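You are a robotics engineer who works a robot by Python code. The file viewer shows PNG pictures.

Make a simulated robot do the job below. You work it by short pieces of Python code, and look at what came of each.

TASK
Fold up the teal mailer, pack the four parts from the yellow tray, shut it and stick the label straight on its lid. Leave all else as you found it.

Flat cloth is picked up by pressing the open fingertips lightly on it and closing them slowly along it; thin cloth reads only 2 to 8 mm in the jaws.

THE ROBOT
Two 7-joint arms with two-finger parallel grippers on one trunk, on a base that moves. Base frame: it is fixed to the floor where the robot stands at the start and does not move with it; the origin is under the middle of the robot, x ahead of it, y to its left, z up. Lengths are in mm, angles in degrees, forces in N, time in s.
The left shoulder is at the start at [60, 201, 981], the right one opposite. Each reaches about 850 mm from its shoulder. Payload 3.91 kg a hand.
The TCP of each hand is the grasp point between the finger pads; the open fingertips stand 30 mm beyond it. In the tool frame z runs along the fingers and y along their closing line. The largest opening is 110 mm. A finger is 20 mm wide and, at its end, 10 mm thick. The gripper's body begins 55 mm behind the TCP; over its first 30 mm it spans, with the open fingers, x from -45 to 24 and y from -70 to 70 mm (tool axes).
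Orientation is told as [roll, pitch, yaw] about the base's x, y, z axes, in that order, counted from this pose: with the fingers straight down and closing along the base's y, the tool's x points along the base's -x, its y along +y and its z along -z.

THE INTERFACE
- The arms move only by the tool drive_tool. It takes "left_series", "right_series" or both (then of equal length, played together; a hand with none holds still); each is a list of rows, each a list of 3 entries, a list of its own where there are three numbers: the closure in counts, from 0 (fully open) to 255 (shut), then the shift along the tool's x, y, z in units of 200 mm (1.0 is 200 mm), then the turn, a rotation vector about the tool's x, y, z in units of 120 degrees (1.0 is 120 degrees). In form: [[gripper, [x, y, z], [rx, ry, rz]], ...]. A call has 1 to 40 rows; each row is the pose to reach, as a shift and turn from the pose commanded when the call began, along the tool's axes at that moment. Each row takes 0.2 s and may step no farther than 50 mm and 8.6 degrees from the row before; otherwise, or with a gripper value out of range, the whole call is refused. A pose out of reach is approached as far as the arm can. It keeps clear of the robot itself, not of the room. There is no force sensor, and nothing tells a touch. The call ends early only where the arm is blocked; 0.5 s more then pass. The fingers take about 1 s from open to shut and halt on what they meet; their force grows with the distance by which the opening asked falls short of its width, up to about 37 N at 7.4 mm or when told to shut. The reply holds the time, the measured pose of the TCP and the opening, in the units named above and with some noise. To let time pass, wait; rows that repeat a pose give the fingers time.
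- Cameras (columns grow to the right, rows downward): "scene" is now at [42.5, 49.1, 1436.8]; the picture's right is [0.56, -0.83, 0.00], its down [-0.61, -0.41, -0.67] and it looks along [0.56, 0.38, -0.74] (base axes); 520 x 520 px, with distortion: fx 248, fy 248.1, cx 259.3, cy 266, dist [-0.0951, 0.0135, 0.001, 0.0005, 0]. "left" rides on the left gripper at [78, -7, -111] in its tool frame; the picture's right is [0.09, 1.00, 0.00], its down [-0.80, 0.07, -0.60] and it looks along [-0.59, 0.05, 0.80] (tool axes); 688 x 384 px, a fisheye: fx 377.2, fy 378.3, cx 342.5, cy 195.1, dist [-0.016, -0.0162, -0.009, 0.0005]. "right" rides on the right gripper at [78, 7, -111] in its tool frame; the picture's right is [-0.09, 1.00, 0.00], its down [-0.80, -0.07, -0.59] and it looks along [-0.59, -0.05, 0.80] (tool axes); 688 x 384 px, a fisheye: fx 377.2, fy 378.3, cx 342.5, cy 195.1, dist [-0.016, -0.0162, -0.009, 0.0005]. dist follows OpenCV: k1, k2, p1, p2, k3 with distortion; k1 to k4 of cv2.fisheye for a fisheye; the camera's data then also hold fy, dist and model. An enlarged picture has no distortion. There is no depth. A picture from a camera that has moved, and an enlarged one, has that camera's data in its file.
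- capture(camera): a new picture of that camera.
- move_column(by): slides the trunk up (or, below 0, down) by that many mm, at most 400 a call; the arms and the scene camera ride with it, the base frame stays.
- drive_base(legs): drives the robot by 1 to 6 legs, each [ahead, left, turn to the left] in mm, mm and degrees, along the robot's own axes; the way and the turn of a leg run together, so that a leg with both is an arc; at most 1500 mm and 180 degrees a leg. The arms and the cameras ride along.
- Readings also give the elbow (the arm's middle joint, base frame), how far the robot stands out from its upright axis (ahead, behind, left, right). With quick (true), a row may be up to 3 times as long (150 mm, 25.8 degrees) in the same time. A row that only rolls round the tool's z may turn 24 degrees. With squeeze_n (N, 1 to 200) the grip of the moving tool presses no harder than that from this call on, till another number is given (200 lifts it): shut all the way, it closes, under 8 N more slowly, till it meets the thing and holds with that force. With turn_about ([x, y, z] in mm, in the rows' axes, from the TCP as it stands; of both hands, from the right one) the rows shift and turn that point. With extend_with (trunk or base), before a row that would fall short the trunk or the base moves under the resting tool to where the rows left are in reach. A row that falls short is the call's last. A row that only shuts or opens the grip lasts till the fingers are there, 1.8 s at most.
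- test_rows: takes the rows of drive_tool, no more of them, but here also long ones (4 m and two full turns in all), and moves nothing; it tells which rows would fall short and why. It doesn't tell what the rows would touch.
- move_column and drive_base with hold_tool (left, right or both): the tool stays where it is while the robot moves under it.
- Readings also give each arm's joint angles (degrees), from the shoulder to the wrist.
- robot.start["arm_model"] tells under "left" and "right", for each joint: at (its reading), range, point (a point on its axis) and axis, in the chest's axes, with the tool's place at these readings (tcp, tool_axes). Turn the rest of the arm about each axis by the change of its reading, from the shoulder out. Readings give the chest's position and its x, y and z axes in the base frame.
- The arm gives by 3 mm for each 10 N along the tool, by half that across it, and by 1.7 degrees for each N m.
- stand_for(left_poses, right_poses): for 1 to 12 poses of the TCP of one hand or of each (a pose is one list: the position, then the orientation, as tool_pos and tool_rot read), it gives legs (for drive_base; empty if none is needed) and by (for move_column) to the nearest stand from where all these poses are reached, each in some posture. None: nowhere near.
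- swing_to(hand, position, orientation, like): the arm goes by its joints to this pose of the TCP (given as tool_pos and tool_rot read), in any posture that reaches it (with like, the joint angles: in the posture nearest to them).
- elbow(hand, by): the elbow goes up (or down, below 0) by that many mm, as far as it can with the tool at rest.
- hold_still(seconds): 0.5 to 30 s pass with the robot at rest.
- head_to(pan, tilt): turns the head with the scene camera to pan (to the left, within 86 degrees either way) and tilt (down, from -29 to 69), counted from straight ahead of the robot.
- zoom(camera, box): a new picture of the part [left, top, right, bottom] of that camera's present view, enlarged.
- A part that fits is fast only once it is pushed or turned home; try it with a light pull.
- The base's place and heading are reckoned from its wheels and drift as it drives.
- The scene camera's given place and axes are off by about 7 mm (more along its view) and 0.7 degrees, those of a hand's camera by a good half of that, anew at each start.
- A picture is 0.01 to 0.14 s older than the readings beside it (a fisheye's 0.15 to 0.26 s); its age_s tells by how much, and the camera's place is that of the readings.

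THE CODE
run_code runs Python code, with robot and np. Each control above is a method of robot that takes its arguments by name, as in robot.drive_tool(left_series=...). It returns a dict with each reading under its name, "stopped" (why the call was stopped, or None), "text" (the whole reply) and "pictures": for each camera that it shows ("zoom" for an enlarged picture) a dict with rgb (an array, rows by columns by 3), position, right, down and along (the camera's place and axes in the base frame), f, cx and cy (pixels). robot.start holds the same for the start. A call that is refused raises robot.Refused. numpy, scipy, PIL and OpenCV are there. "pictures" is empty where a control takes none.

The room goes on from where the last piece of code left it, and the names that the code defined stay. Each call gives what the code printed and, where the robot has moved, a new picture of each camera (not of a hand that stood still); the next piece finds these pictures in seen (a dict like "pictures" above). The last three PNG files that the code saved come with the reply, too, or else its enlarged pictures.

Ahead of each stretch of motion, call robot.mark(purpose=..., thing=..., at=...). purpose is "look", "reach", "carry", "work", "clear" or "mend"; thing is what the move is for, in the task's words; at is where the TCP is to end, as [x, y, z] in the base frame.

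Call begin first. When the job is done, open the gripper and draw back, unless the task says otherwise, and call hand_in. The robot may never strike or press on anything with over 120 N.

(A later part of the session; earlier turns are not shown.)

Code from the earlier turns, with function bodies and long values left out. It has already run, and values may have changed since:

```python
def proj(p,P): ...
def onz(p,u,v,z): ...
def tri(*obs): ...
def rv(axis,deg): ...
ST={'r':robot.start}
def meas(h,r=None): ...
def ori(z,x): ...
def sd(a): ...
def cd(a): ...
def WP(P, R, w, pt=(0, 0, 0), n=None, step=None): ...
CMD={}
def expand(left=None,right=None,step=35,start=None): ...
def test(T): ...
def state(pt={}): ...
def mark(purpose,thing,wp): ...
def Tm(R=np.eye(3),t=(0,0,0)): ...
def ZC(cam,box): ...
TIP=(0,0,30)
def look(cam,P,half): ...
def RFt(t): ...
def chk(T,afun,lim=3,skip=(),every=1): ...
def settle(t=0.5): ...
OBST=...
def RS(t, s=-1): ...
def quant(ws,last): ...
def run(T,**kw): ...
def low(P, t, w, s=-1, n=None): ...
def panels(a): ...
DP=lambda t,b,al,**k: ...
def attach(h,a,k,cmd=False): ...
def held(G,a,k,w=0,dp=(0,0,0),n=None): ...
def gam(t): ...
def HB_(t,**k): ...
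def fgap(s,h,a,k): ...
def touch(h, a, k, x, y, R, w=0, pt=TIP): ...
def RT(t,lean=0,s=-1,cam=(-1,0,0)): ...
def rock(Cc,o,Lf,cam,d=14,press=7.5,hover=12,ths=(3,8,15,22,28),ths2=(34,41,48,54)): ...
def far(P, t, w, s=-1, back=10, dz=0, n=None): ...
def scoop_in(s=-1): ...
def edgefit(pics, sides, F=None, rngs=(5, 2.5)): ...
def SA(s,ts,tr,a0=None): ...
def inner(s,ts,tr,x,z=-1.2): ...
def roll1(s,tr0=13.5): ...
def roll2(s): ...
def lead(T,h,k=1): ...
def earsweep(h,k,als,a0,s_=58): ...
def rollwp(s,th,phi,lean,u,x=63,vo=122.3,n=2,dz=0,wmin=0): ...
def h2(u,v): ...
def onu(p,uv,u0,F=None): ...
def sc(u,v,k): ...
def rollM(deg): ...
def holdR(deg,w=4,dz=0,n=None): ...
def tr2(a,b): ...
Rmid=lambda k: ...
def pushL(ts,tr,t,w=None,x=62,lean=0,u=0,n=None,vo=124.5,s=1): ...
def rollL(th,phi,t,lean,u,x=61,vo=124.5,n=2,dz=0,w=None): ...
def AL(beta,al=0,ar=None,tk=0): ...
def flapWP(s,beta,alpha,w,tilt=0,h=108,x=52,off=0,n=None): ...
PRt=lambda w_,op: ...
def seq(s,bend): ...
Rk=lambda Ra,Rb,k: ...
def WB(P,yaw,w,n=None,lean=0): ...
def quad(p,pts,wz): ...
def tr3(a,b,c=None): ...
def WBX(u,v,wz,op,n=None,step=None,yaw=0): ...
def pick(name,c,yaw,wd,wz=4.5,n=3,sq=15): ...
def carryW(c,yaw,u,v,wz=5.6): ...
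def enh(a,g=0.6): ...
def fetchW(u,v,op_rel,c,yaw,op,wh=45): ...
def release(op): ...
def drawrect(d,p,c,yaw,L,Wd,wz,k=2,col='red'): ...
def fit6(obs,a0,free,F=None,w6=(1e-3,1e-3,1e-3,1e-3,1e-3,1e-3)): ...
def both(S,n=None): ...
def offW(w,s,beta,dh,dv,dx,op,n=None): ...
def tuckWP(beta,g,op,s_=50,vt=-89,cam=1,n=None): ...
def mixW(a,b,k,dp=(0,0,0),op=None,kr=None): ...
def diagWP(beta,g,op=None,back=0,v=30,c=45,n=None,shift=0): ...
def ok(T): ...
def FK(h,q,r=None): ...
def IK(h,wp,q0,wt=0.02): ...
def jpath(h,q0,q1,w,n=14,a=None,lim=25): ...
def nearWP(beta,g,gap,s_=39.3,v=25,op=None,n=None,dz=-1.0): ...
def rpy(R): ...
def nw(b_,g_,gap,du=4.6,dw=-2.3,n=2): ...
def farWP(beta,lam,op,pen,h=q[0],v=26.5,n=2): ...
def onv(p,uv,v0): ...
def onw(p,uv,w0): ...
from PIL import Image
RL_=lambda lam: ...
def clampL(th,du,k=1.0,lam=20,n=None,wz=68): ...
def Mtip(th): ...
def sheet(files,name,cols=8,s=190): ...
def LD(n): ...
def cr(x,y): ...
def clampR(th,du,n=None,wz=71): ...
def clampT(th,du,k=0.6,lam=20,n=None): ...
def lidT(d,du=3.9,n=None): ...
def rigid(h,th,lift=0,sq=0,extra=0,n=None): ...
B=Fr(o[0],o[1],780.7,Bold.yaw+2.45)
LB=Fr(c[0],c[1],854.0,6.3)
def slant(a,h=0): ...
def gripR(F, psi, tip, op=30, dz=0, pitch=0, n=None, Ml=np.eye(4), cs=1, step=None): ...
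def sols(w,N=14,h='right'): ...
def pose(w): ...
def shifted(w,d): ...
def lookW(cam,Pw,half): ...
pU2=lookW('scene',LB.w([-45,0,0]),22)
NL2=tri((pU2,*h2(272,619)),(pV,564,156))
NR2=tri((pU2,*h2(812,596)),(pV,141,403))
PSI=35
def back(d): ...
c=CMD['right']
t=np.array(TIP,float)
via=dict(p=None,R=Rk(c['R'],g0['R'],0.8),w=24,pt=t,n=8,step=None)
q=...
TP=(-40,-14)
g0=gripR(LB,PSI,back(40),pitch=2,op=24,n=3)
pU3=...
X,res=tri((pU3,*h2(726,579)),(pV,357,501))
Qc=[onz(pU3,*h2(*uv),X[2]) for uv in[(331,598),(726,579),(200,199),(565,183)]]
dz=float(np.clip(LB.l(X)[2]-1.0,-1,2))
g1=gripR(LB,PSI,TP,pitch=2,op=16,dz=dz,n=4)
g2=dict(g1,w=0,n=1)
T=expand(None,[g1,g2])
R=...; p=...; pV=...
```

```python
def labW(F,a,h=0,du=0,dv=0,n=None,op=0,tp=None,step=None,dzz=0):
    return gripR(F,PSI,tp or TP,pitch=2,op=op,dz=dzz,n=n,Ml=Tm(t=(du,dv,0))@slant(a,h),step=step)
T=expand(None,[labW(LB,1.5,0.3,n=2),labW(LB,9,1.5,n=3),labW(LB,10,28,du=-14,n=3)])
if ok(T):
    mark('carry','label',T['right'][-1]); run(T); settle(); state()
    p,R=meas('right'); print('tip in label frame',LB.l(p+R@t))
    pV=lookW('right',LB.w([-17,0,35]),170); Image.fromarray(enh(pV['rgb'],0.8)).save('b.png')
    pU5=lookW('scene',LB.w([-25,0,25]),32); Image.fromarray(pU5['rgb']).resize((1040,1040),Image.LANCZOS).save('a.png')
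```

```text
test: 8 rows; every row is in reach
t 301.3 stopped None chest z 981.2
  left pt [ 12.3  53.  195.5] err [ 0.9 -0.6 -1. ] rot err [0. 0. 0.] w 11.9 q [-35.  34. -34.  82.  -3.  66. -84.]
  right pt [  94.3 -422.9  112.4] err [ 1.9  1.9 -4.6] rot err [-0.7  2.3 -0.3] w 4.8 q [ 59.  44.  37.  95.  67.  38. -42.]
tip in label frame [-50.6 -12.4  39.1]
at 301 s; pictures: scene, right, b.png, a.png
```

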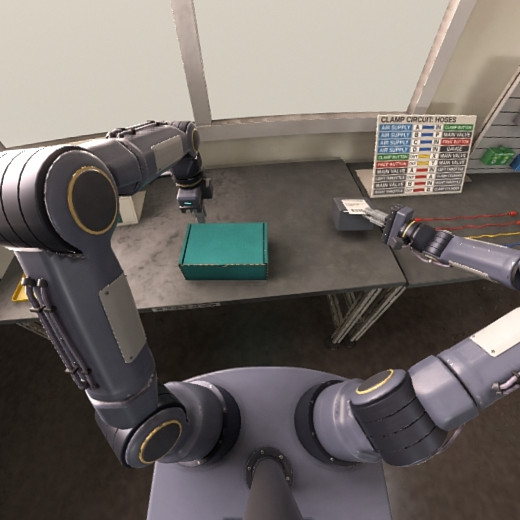

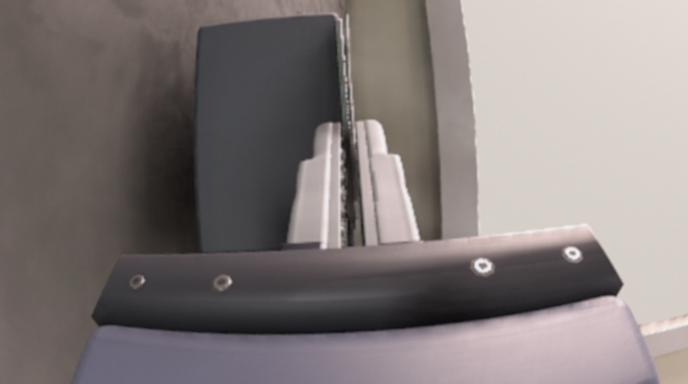

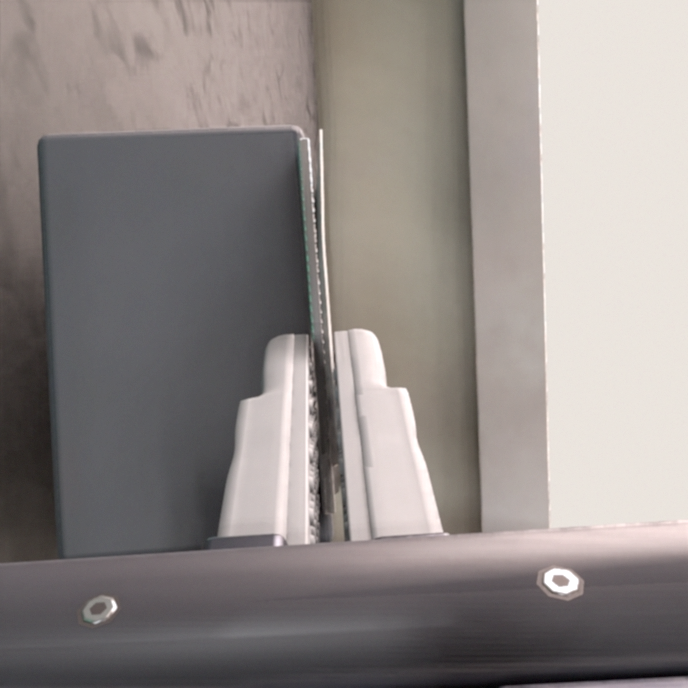

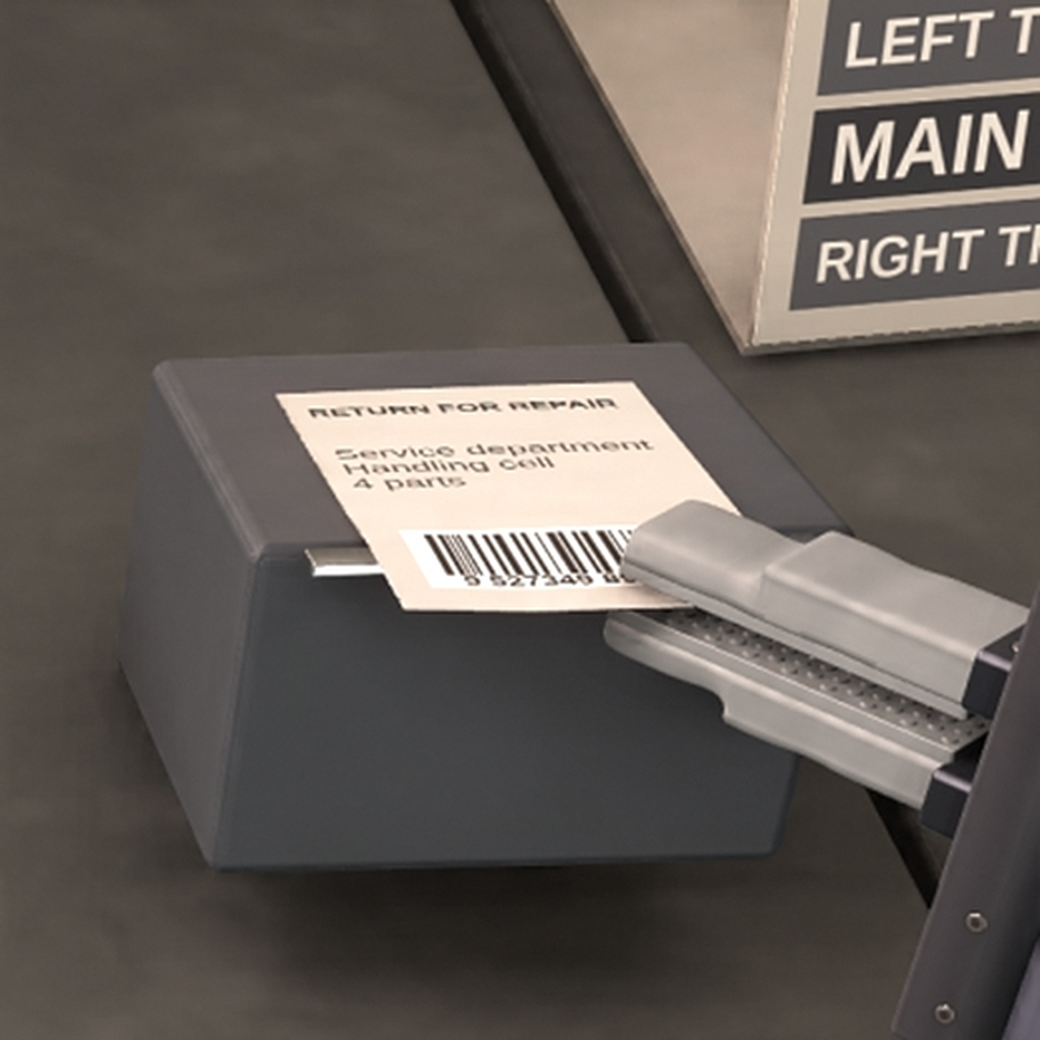

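```python
pX=ZC('right',[310,110,390,250]); Image.fromarray(enh(pX['rgb'],0.6)).save('b.png'); print(pX['rgb'].shape)
pY=lookW('scene',LB.w([-45,-15,38]),14); Image.fromarray(enh(pY['rgb'],0.6)).resize((1040,1040),Image.LANCZOS).save('a.png')
p,R=meas('right')
for nm,pt in [('lower far corner',[-10,-2.4,30]),('lower near corner',[10,-2.4,30]),('upper far',[-10,2.4,30])]: print(nm,proj(pY,p+R@pt)*2+.5,proj(pX,p+R@pt))
print(LB.l(pX['position']))
Image.fromarray(enh(lookW('left',LB.w([-45,-15,38]),40)['rgb'])).save('c.png')
```

```text
(688, 688, 3)
lower far corner [[575.  540.8]] [[312.7 240.6]]
lower near corner [[468.2 598.1]] [[295.2  35.4]]
upper far [[584.6 504.2]] [[365.9 237.1]]
[-204.1  -30.4   81. ]
at 301 s; pictures: b.png, a.png, c.png
```

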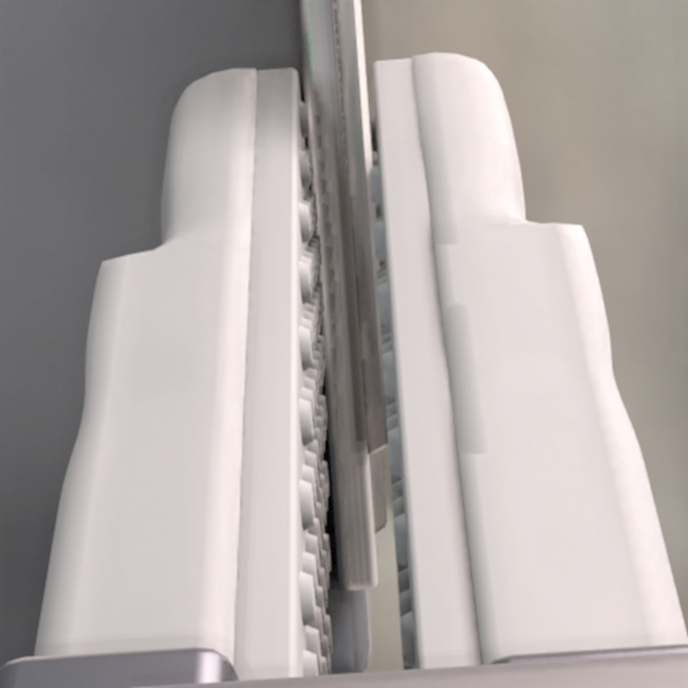

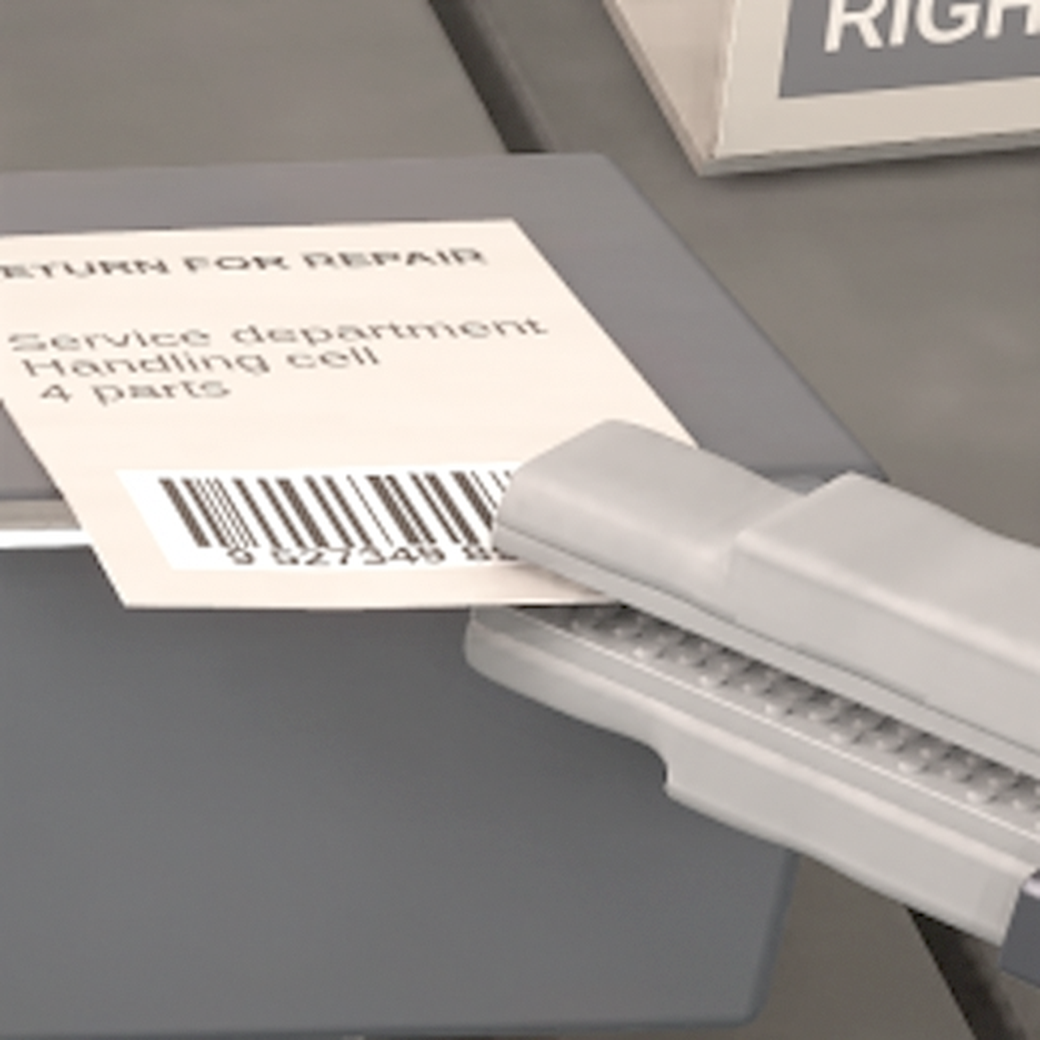

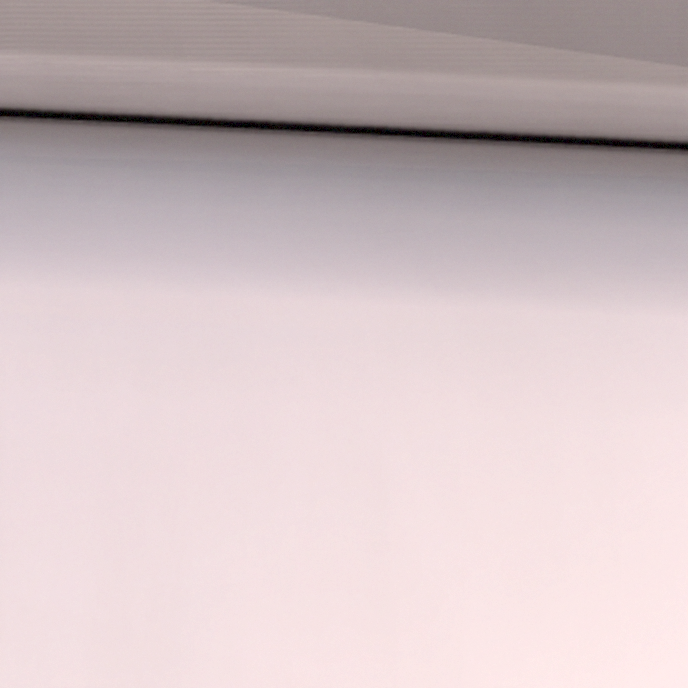

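```python
T=expand(None,[labW(LB,10,16,du=-9,n=3),labW(LB,8,1.5,du=-1,n=3),labW(LB,3,0.3,n=3),labW(LB,0,0,n=3,dzz=0.5)])
if ok(T):
    mark('mend','label dispenser',T['right'][-1]); run(T); state()
    p,R=meas('right'); print('tip in label frame',LB.l(p+R@t))
    pX=ZC('right',[310,110,390,250]); Image.fromarray(enh(pX['rgb'],0.6)).save('b.png')
    pU6=lookW('scene',LB.w([-25,0,0]),30); Image.fromarray(pU6['rgb']).resize((1040,1040),Image.LANCZOS).save('a.png')
```

```text
test: 12 rows; every row is in reach
t 304.0 stopped None chest z 981.6
  left pt [ 12.1  53.2 195.4] err [ 0.7 -0.4 -1.1] rot err [0. 0. 0.] w 11.9 q [-34.  34. -34.  82.  -2.  66. -85.]
  right pt [ 104.5 -424.3   74.8] err [-0.4 -0.3  1.2] rot err [0.1 0.5 0.2] w 2.9 q [ 62.  58.  40.  90.  69.  43. -60.]
tip in label frame [-40.5 -14.2   1.5]
at 304 s; pictures: scene, right, b.png, a.png
```

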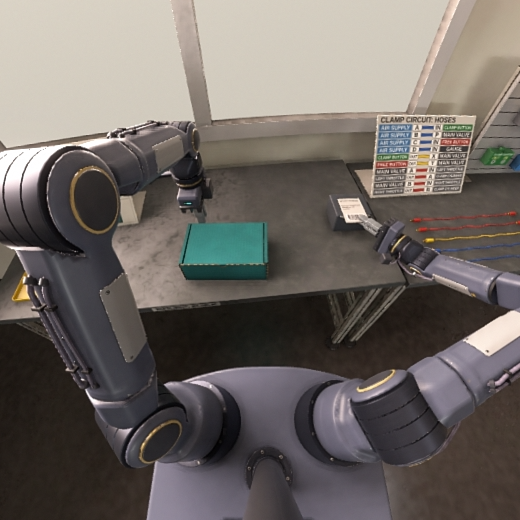

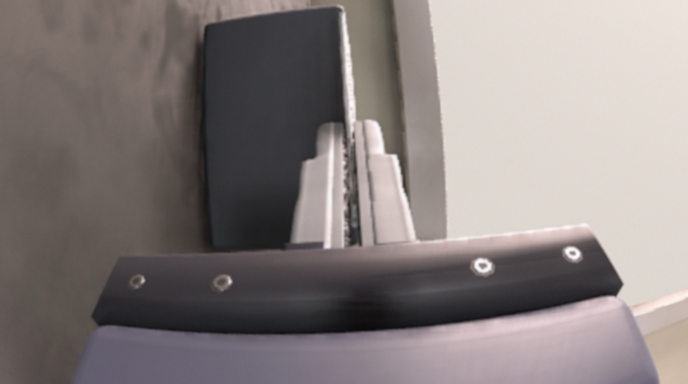

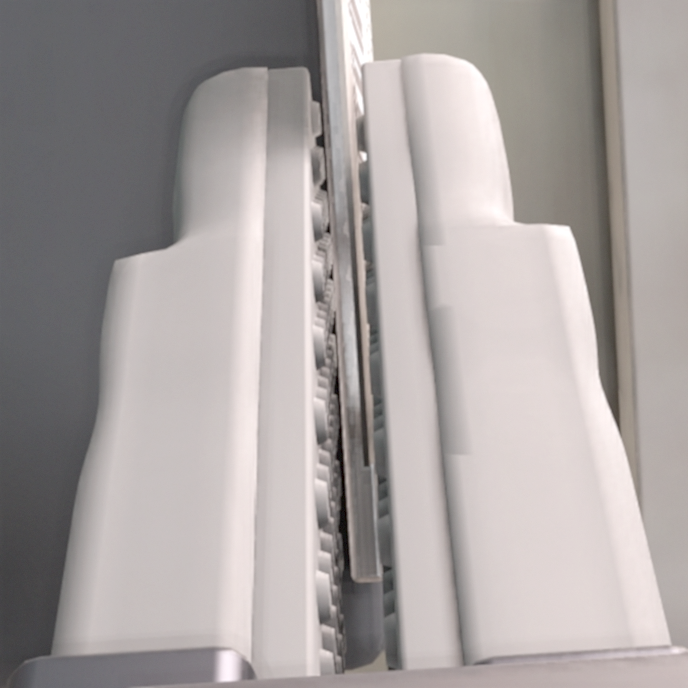

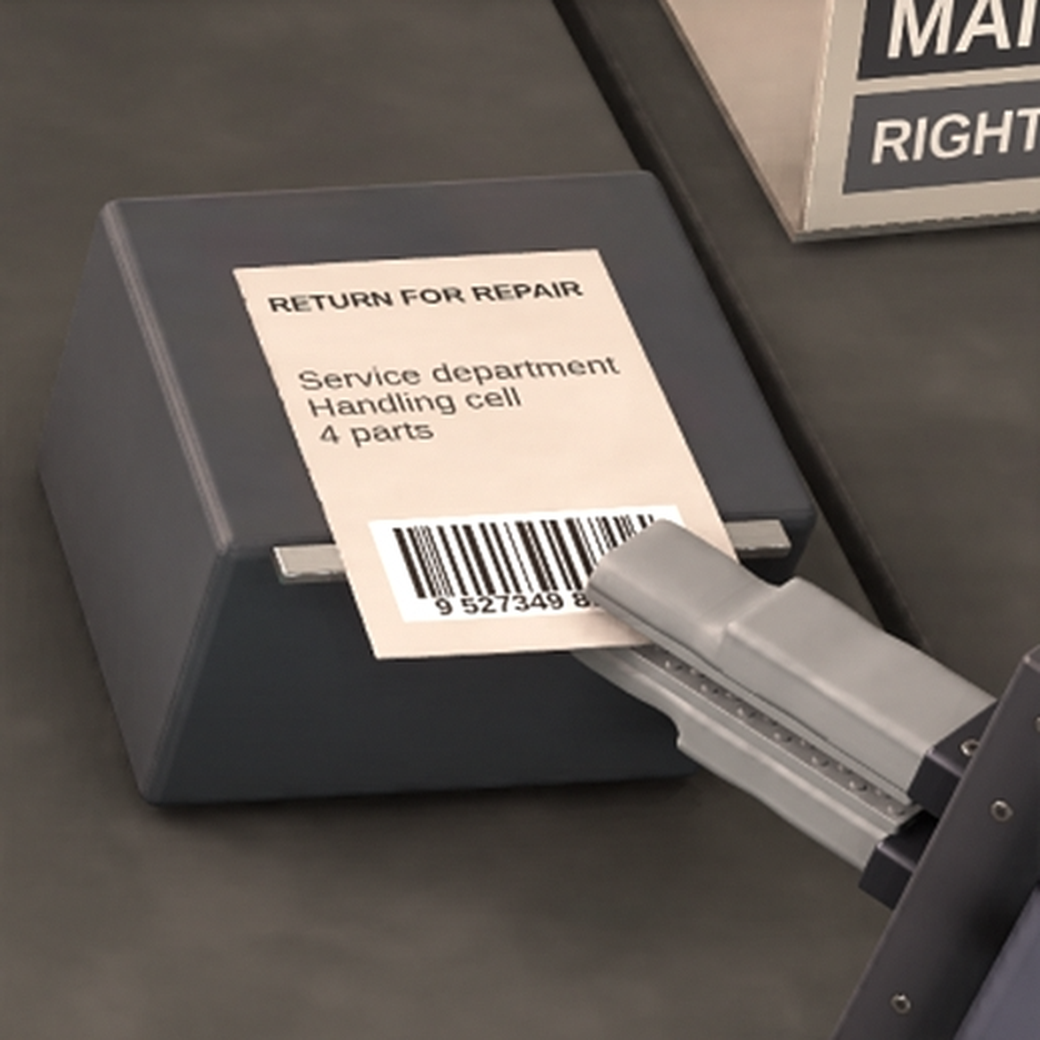

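```python
TP0=TP; TP=(-46.5,-14)
a1=gripR(LB,PSI,TP0,pitch=2,op=9,dz=0.3,n=1); a2=gripR(LB,PSI,TP,pitch=2,op=9,dz=0.3,n=2); a3=dict(a2,w=0,n=1)
T=expand(None,[a1,a2,a3])
if ok(T):
    mark('mend','label',a2); run(T); state()
    p,R=meas('right'); print('tip in label frame',LB.l(p+R@t))
    pX=ZC('right',[310,110,390,250]); Image.fromarray(enh(pX['rgb'],0.6)).save('b.png')
    pU7=lookW('scene',LB.w([-25,0,0]),30); Image.fromarray(pU7['rgb']).resize((1040,1040),Image.LANCZOS).save('a.png')
```

```text
test: 4 rows; every row is in reach
t 306.0 stopped None chest z 981.7
  left pt [ 11.8  53.3 195.6] err [ 0.3 -0.3 -0.9] rot err [0. 0. 0.] w 11.9 q [-34.  34. -34.  82.  -2.  66. -84.]
  right pt [  99.3 -422.1   76.1] err [0.8 2.2 2.5] rot err [ 0.1 -0.  -0. ] w 0.2 q [ 64.  58.  41.  91.  70.  43. -62.]
tip in label frame [-45.6 -11.8   2.8]
at 306 s; pictures: scene, right, b.png, a.png
```

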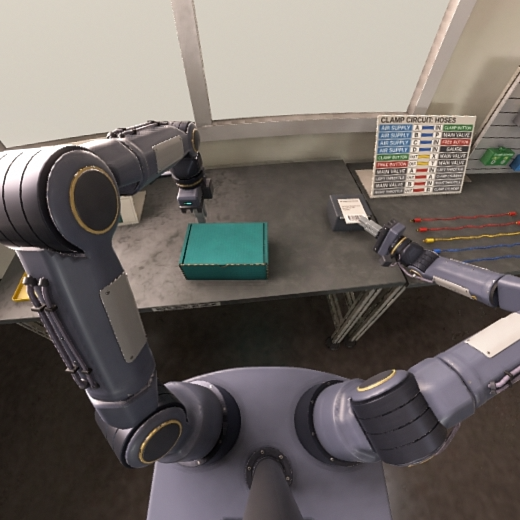

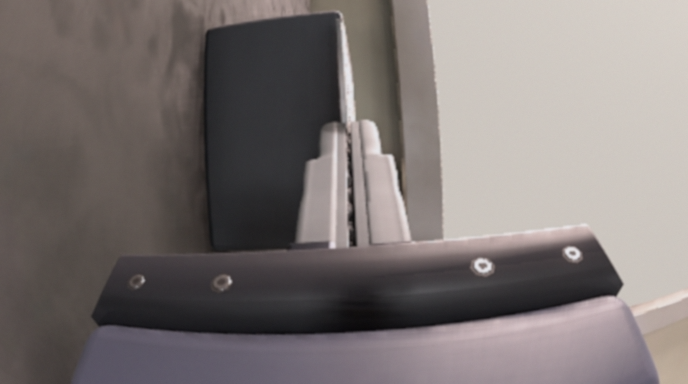

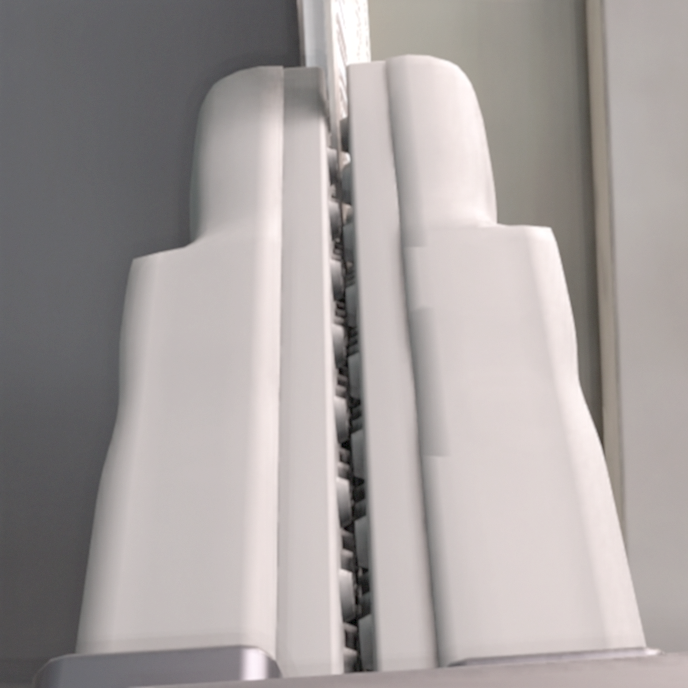

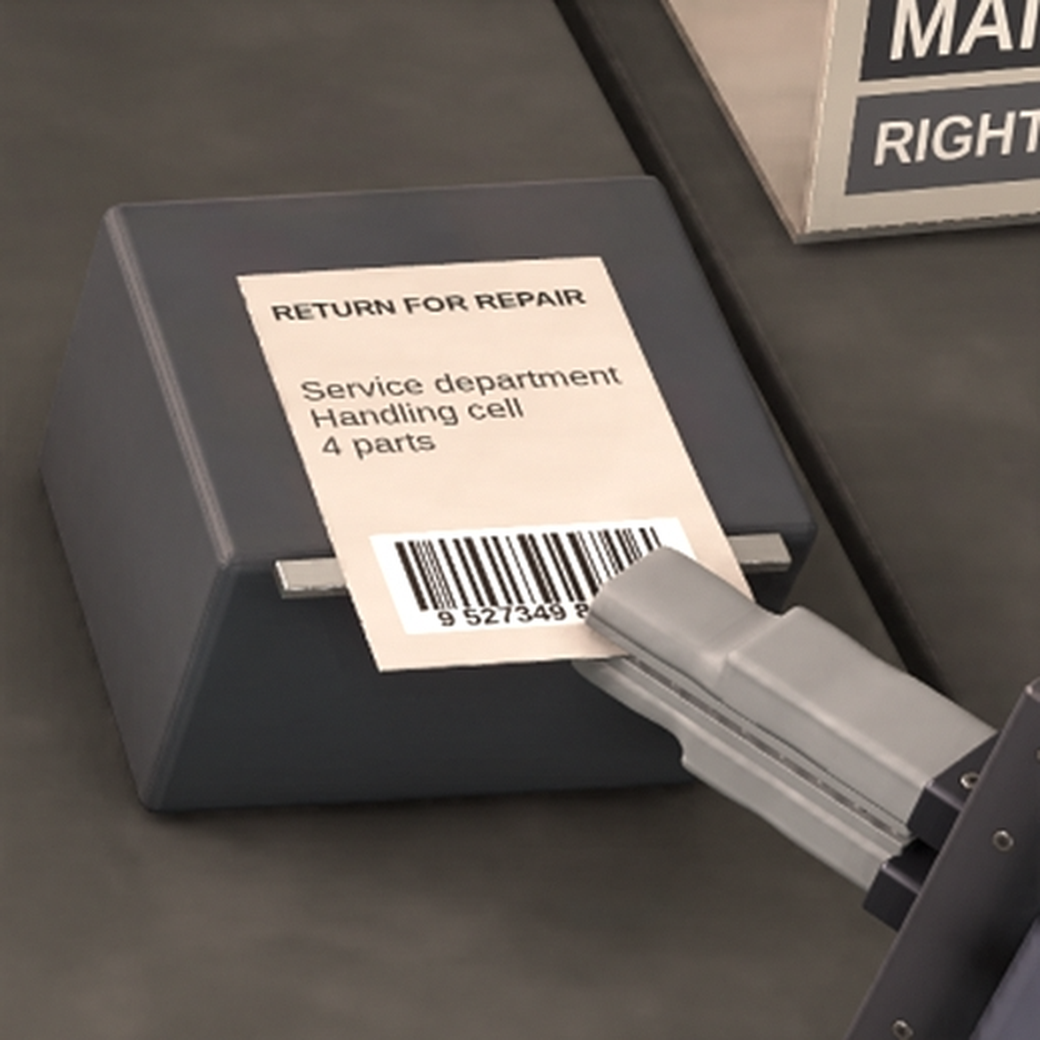

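```python
def tipW(F,P,a,op=0,n=None,yaw=0,step=None):
    # the fingertips at P in frame F, the label's plane slanted by a (near end high)
    R=F.R@rv([0,0,1],yaw)@rv([0,1,0],a)@ori([cd(PSI)*cd(2),sd(PSI)*cd(2),-sd(2)],[-sd(PSI),cd(PSI),0]); t=np.array(TIP,float)
    return dict(p=F.w(P)-R@t,R=R,w=op,pt=t,n=n,step=step)
T=expand(None,[tipW(LB,[-45.5,-14,12],12,n=3),tipW(LB,[-42,-14,24],20,n=2)])
if ok(T):
    mark('work','label',T['right'][-1]); run(T); state()
    p,R=meas('right'); print('tip in label frame',LB.l(p+R@t))
    pV=lookW('right',LB.w([-17,0,15]),170); Image.fromarray(enh(pV['rgb'],0.8)).save('b.png')
    pU8=lookW('scene',LB.w([-25,0,10]),30); Image.fromarray(pU8['rgb']).resize((1040,1040),Image.LANCZOS).save('a.png')
```

```text
test: 5 rows; every row is in reach
t 307.4 stopped None chest z 982.5
  left pt [ 11.9  53.6 195.5] err [ 0.4 -0.  -1. ] rot err [0. 0. 0.] w 11.9 q [-34.  34. -34.  82.  -2.  66. -84.]
  right pt [ 102.7 -421.2   97.5] err [-0.3  3.   0.1] rot err [-0.1 -0.3  0. ] w 0.2 q [ 52.  43.  30.  91.  62.  38. -29.]
tip in label frame [-42.1 -11.   24.2]
at 307 s; pictures: scene, right, b.png, a.png
```

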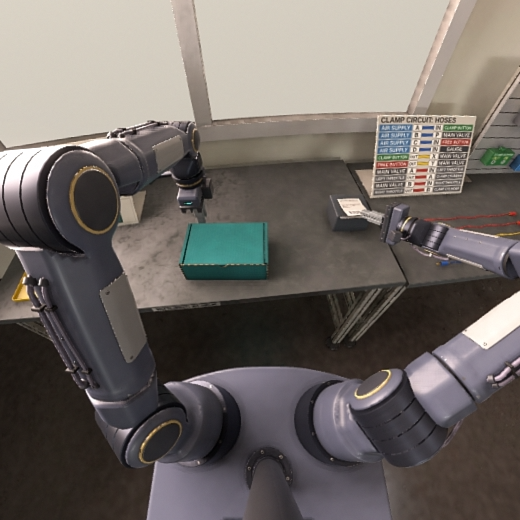

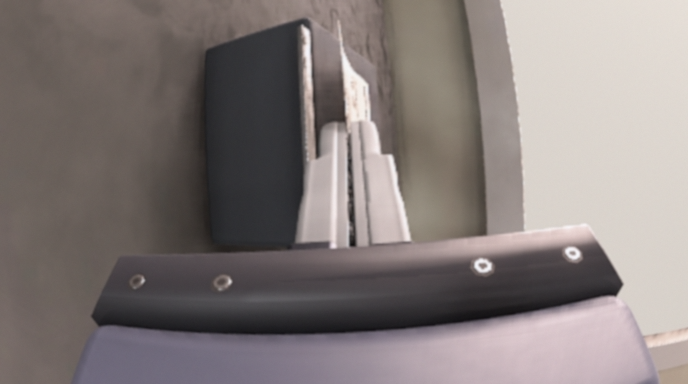

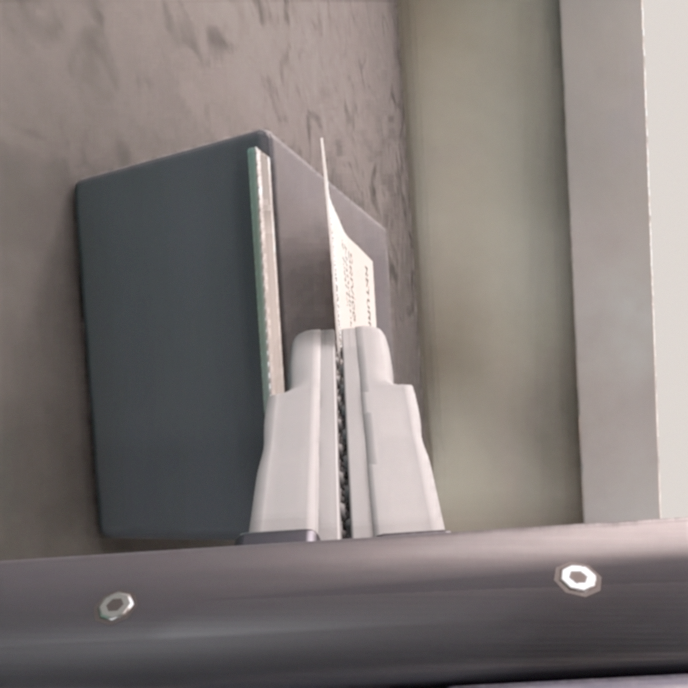

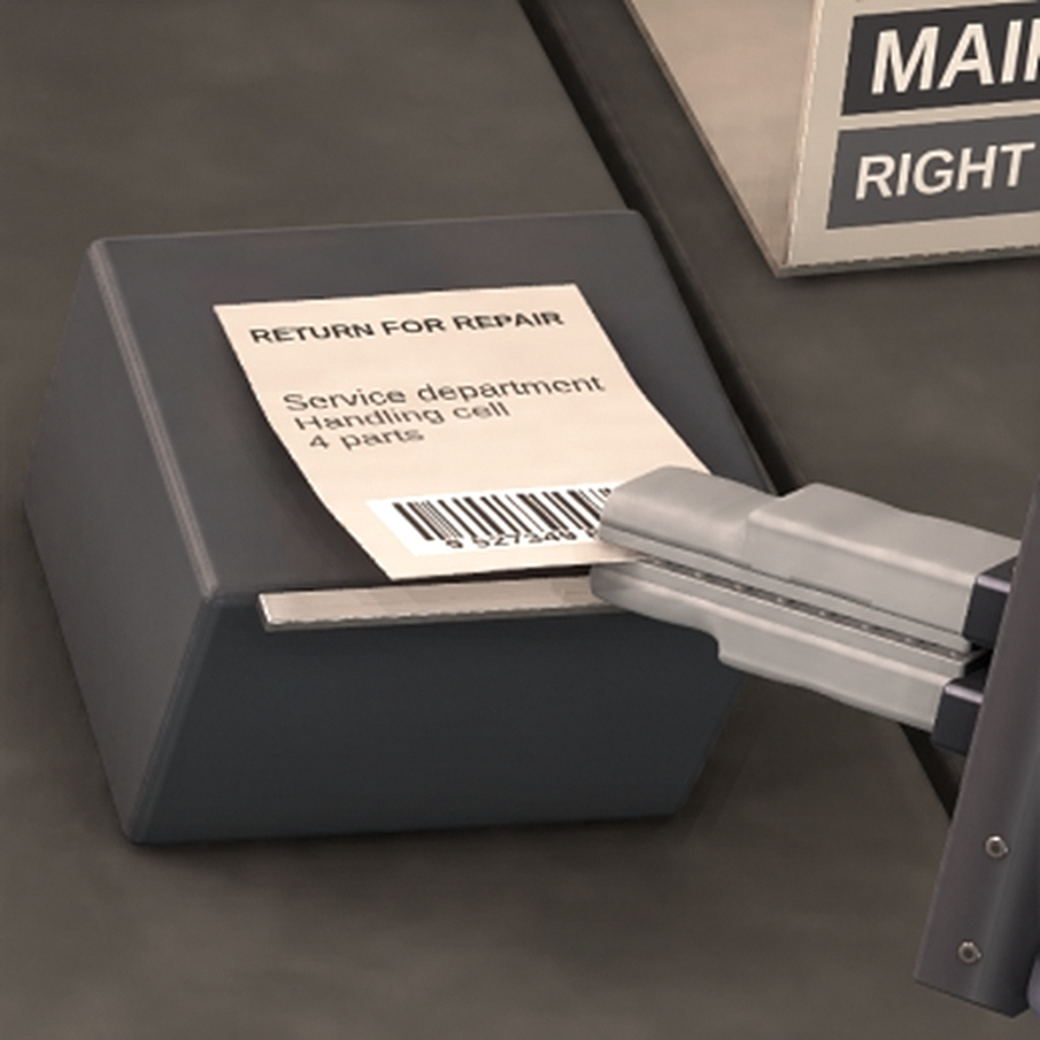

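```python
T=expand(None,[tipW(LB,[-36,-14,42],24,n=2),tipW(LB,[-28,-14,60],26,n=2),tipW(LB,[-32,-6,95],18,n=3)])
if ok(T):
    mark('carry','label',T['right'][-1]); run(T); settle(); state()
    p,R=meas('right'); print('tip in label frame',LB.l(p+R@t))
    pV=lookW('right',LB.w([-7,0,85]),170); Image.fromarray(enh(pV['rgb'],0.8)).save('b.png')
    pU9=lookW('scene',LB.w([-5,0,60]),30); Image.fromarray(pU9['rgb']).resize((1040,1040),Image.LANCZOS).save('a.png')
```

```text
test: 7 rows; every row is in reach
t 309.7 stopped None chest z 982.6
  left pt [ 11.9  53.5 195.5] err [ 0.4 -0.1 -1. ] rot err [0. 0. 0.] w 11.9 q [-34.  34. -34.  82.  -2.  66. -84.]
  right pt [ 113.  -414.6  169.3] err [0.4 1.2 1. ] rot err [-0.2 -0.  -0.1] w 0.2 q [ 49.  36.  30.  90.  61.  40. -22.]
tip in label frame [-31.5  -4.9  96. ]
at 310 s; pictures: scene, right, b.png, a.png
```

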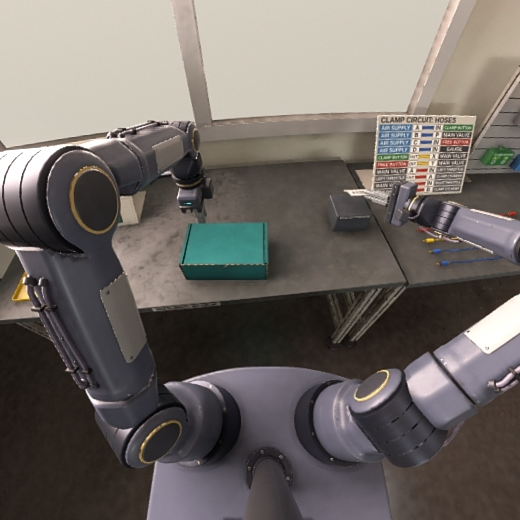

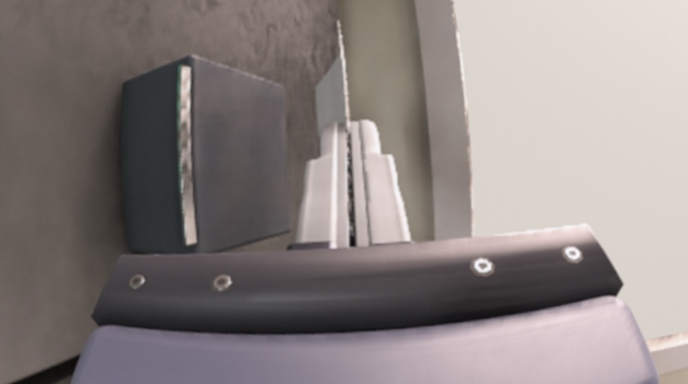

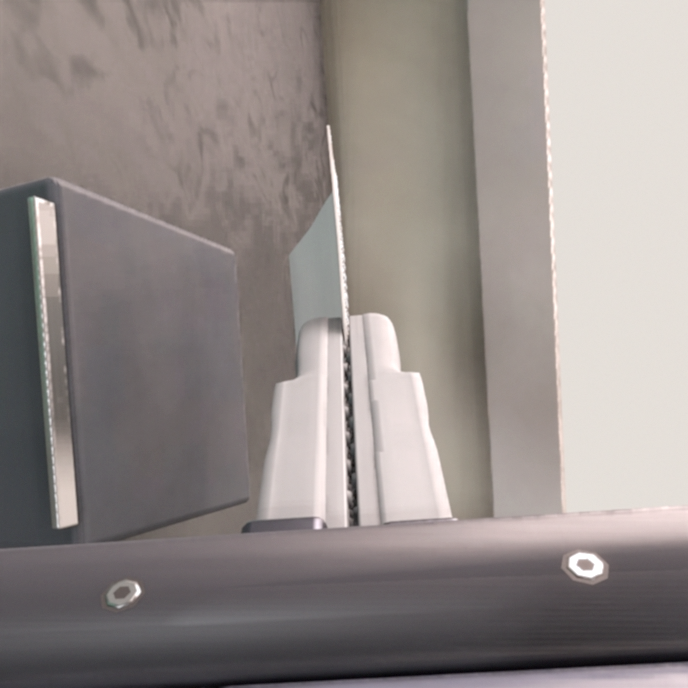

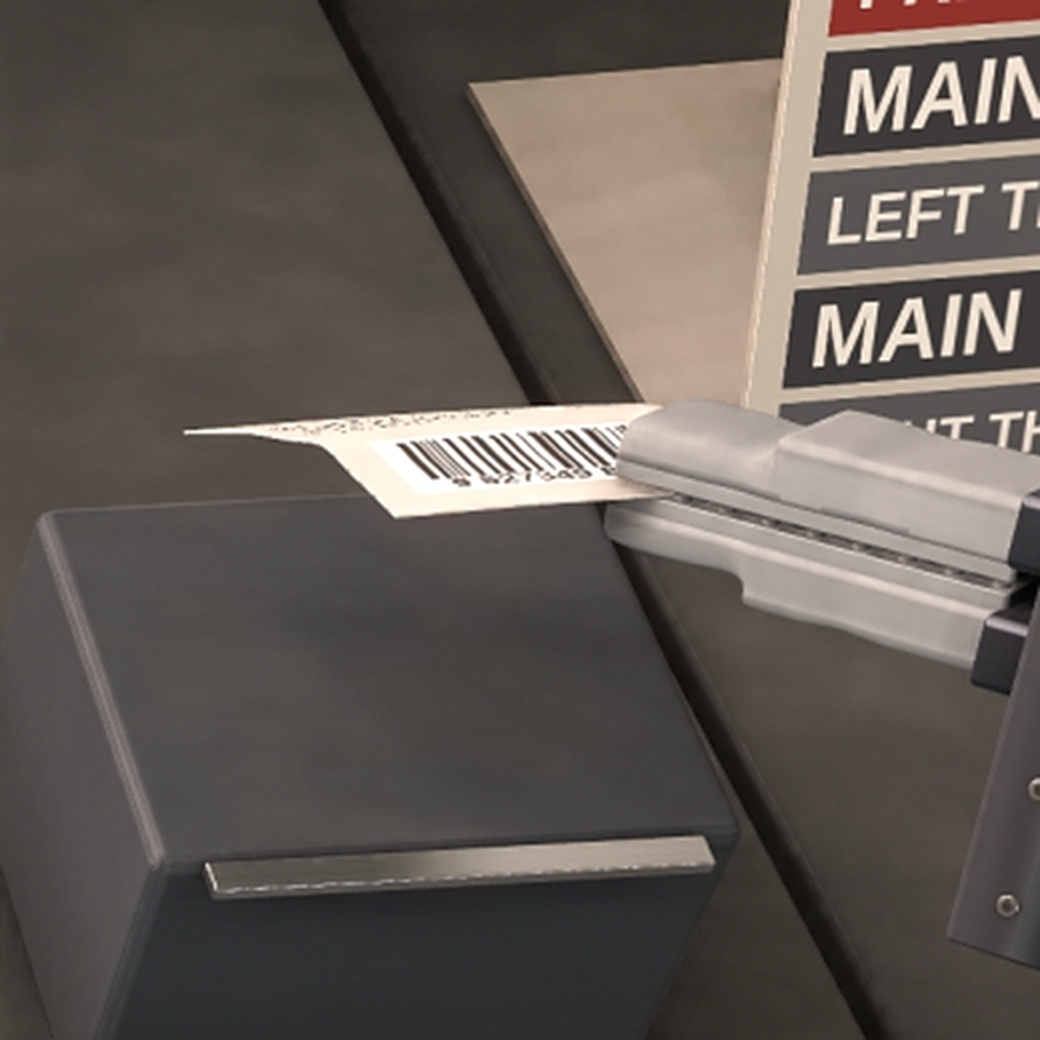

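```python
def gripframe():
    p,R=meas('right'); R0=ori([cd(PSI)*cd(2),sd(PSI)*cd(2),-sd(2)],[-sd(PSI),cd(PSI),0]); return p+R@t,R@R0.T
o_,Rg=gripframe()
for nm,a,b in[('near left',(394,518),(329,125)),('far left',(185,432),(289,257))]:
    X,res=tri((pU9,*h2(*a)),(pV,*b)); print(nm,LB.l(X),res,'in grip',(X-o_)@Rg)
a=LD('600_zoom')['rgb']; Image.fromarray(enh(a,0.8)).rotate(180).resize((1100,1100),Image.LANCZOS).save('a.png')
```

```text
near left [-43.9  43.9  98.1] [0.4242499012502432, 0.4242499012501049] in grip [-12.6  48.8  -1.7]
far left [55.3 44.2 38.9] [0.261366701135551, 0.26136670113554417] in grip [100.   49.5 -27.4]
at 310 s; pictures: a.png
```

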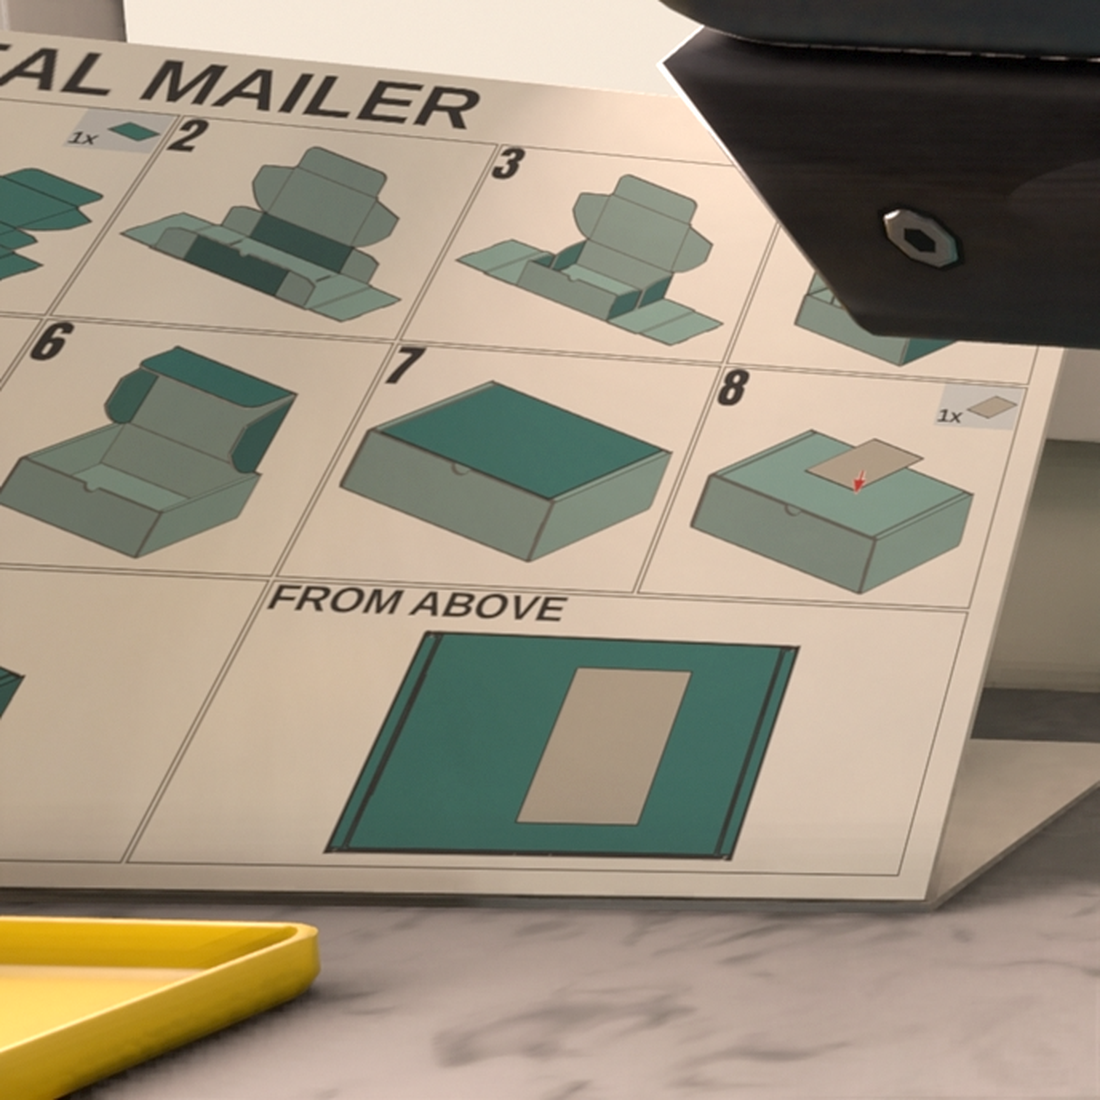

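```python
hov=tipW(B,[-39.5,-31,134],5,n=5,yaw=-0.35)
lh=WP([42,-5,140],RL_(0),0,TIP,n=5)
T=expand([None,lh],[tipW(B,[25,-200,168],11,n=7),hov])
chk(T,AL(-1,89,None,90),lim=12)
q=np.array(ST['r']['right_joint angles'],float)
for s in T['right'][::2]+[T['right'][-1]]:
    q,e=IK('right',s,q,wt=0.05); print(q.round(0),round(e,1),FK('right',q)[2][3].round(0))
if ok(T):
    mark('carry','label',hov); run(T); settle(); state()
    pV=look('right',[10,-20,110],170); Image.fromarray(enh(pV['rgb'],0.8)).save('b.png')
    pS=look('scene',[0,-20,95],38); Image.fromarray(enh(pS['rgb'],0.9)).resize((1040,1040),Image.LANCZOS).save('a.png')
    pL=look('left',[15,-20,95],170); Image.fromarray(enh(pL['rgb'],0.9)).save('c.png')
```

```text
hand gap (69.0, 'f-', 'f+')
[ 51.  35.  34.  97.  68.  35. -30.] 0.0 [ 216.  -99. 1192.]
[ 50.  33.  39. 109.  90.  28. -52.] 0.1 [ 212.  -95. 1199.]
[ 39.  31.  33. 119. 119.  32. -78.] 0.2 [ 224.  -66. 1218.]
[ 26.  31.  28. 127. 143.  40. -97.] 0.1 [ 246.  -32. 1229.]
[  14.   37.   25.  131.  158.   50. -111.] 0.1 [ 283.    3. 1220.]
[-31.  42. -15. 132. 164.  67. -91.] 3.7 [ 271.  164. 1257.]
[  25.   83.   56.  129.  164.   70. -165.] 19.9 [391.   2. 973.]
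[  28.   88.   59.  129.  164.   69. -172.] 19.8 [386.  -2. 937.]
test: 13 rows; right hand would fall short: row 11, 12, 13 (row 11: joint 5 at its end (1 is at the shoulder); short by 7.0 mm and 0.0 degrees; another posture of the arm reaches the last pose; with extend_with the robot looks for a place from which the rows are in reach)
at 310 s; pictures: scene
```

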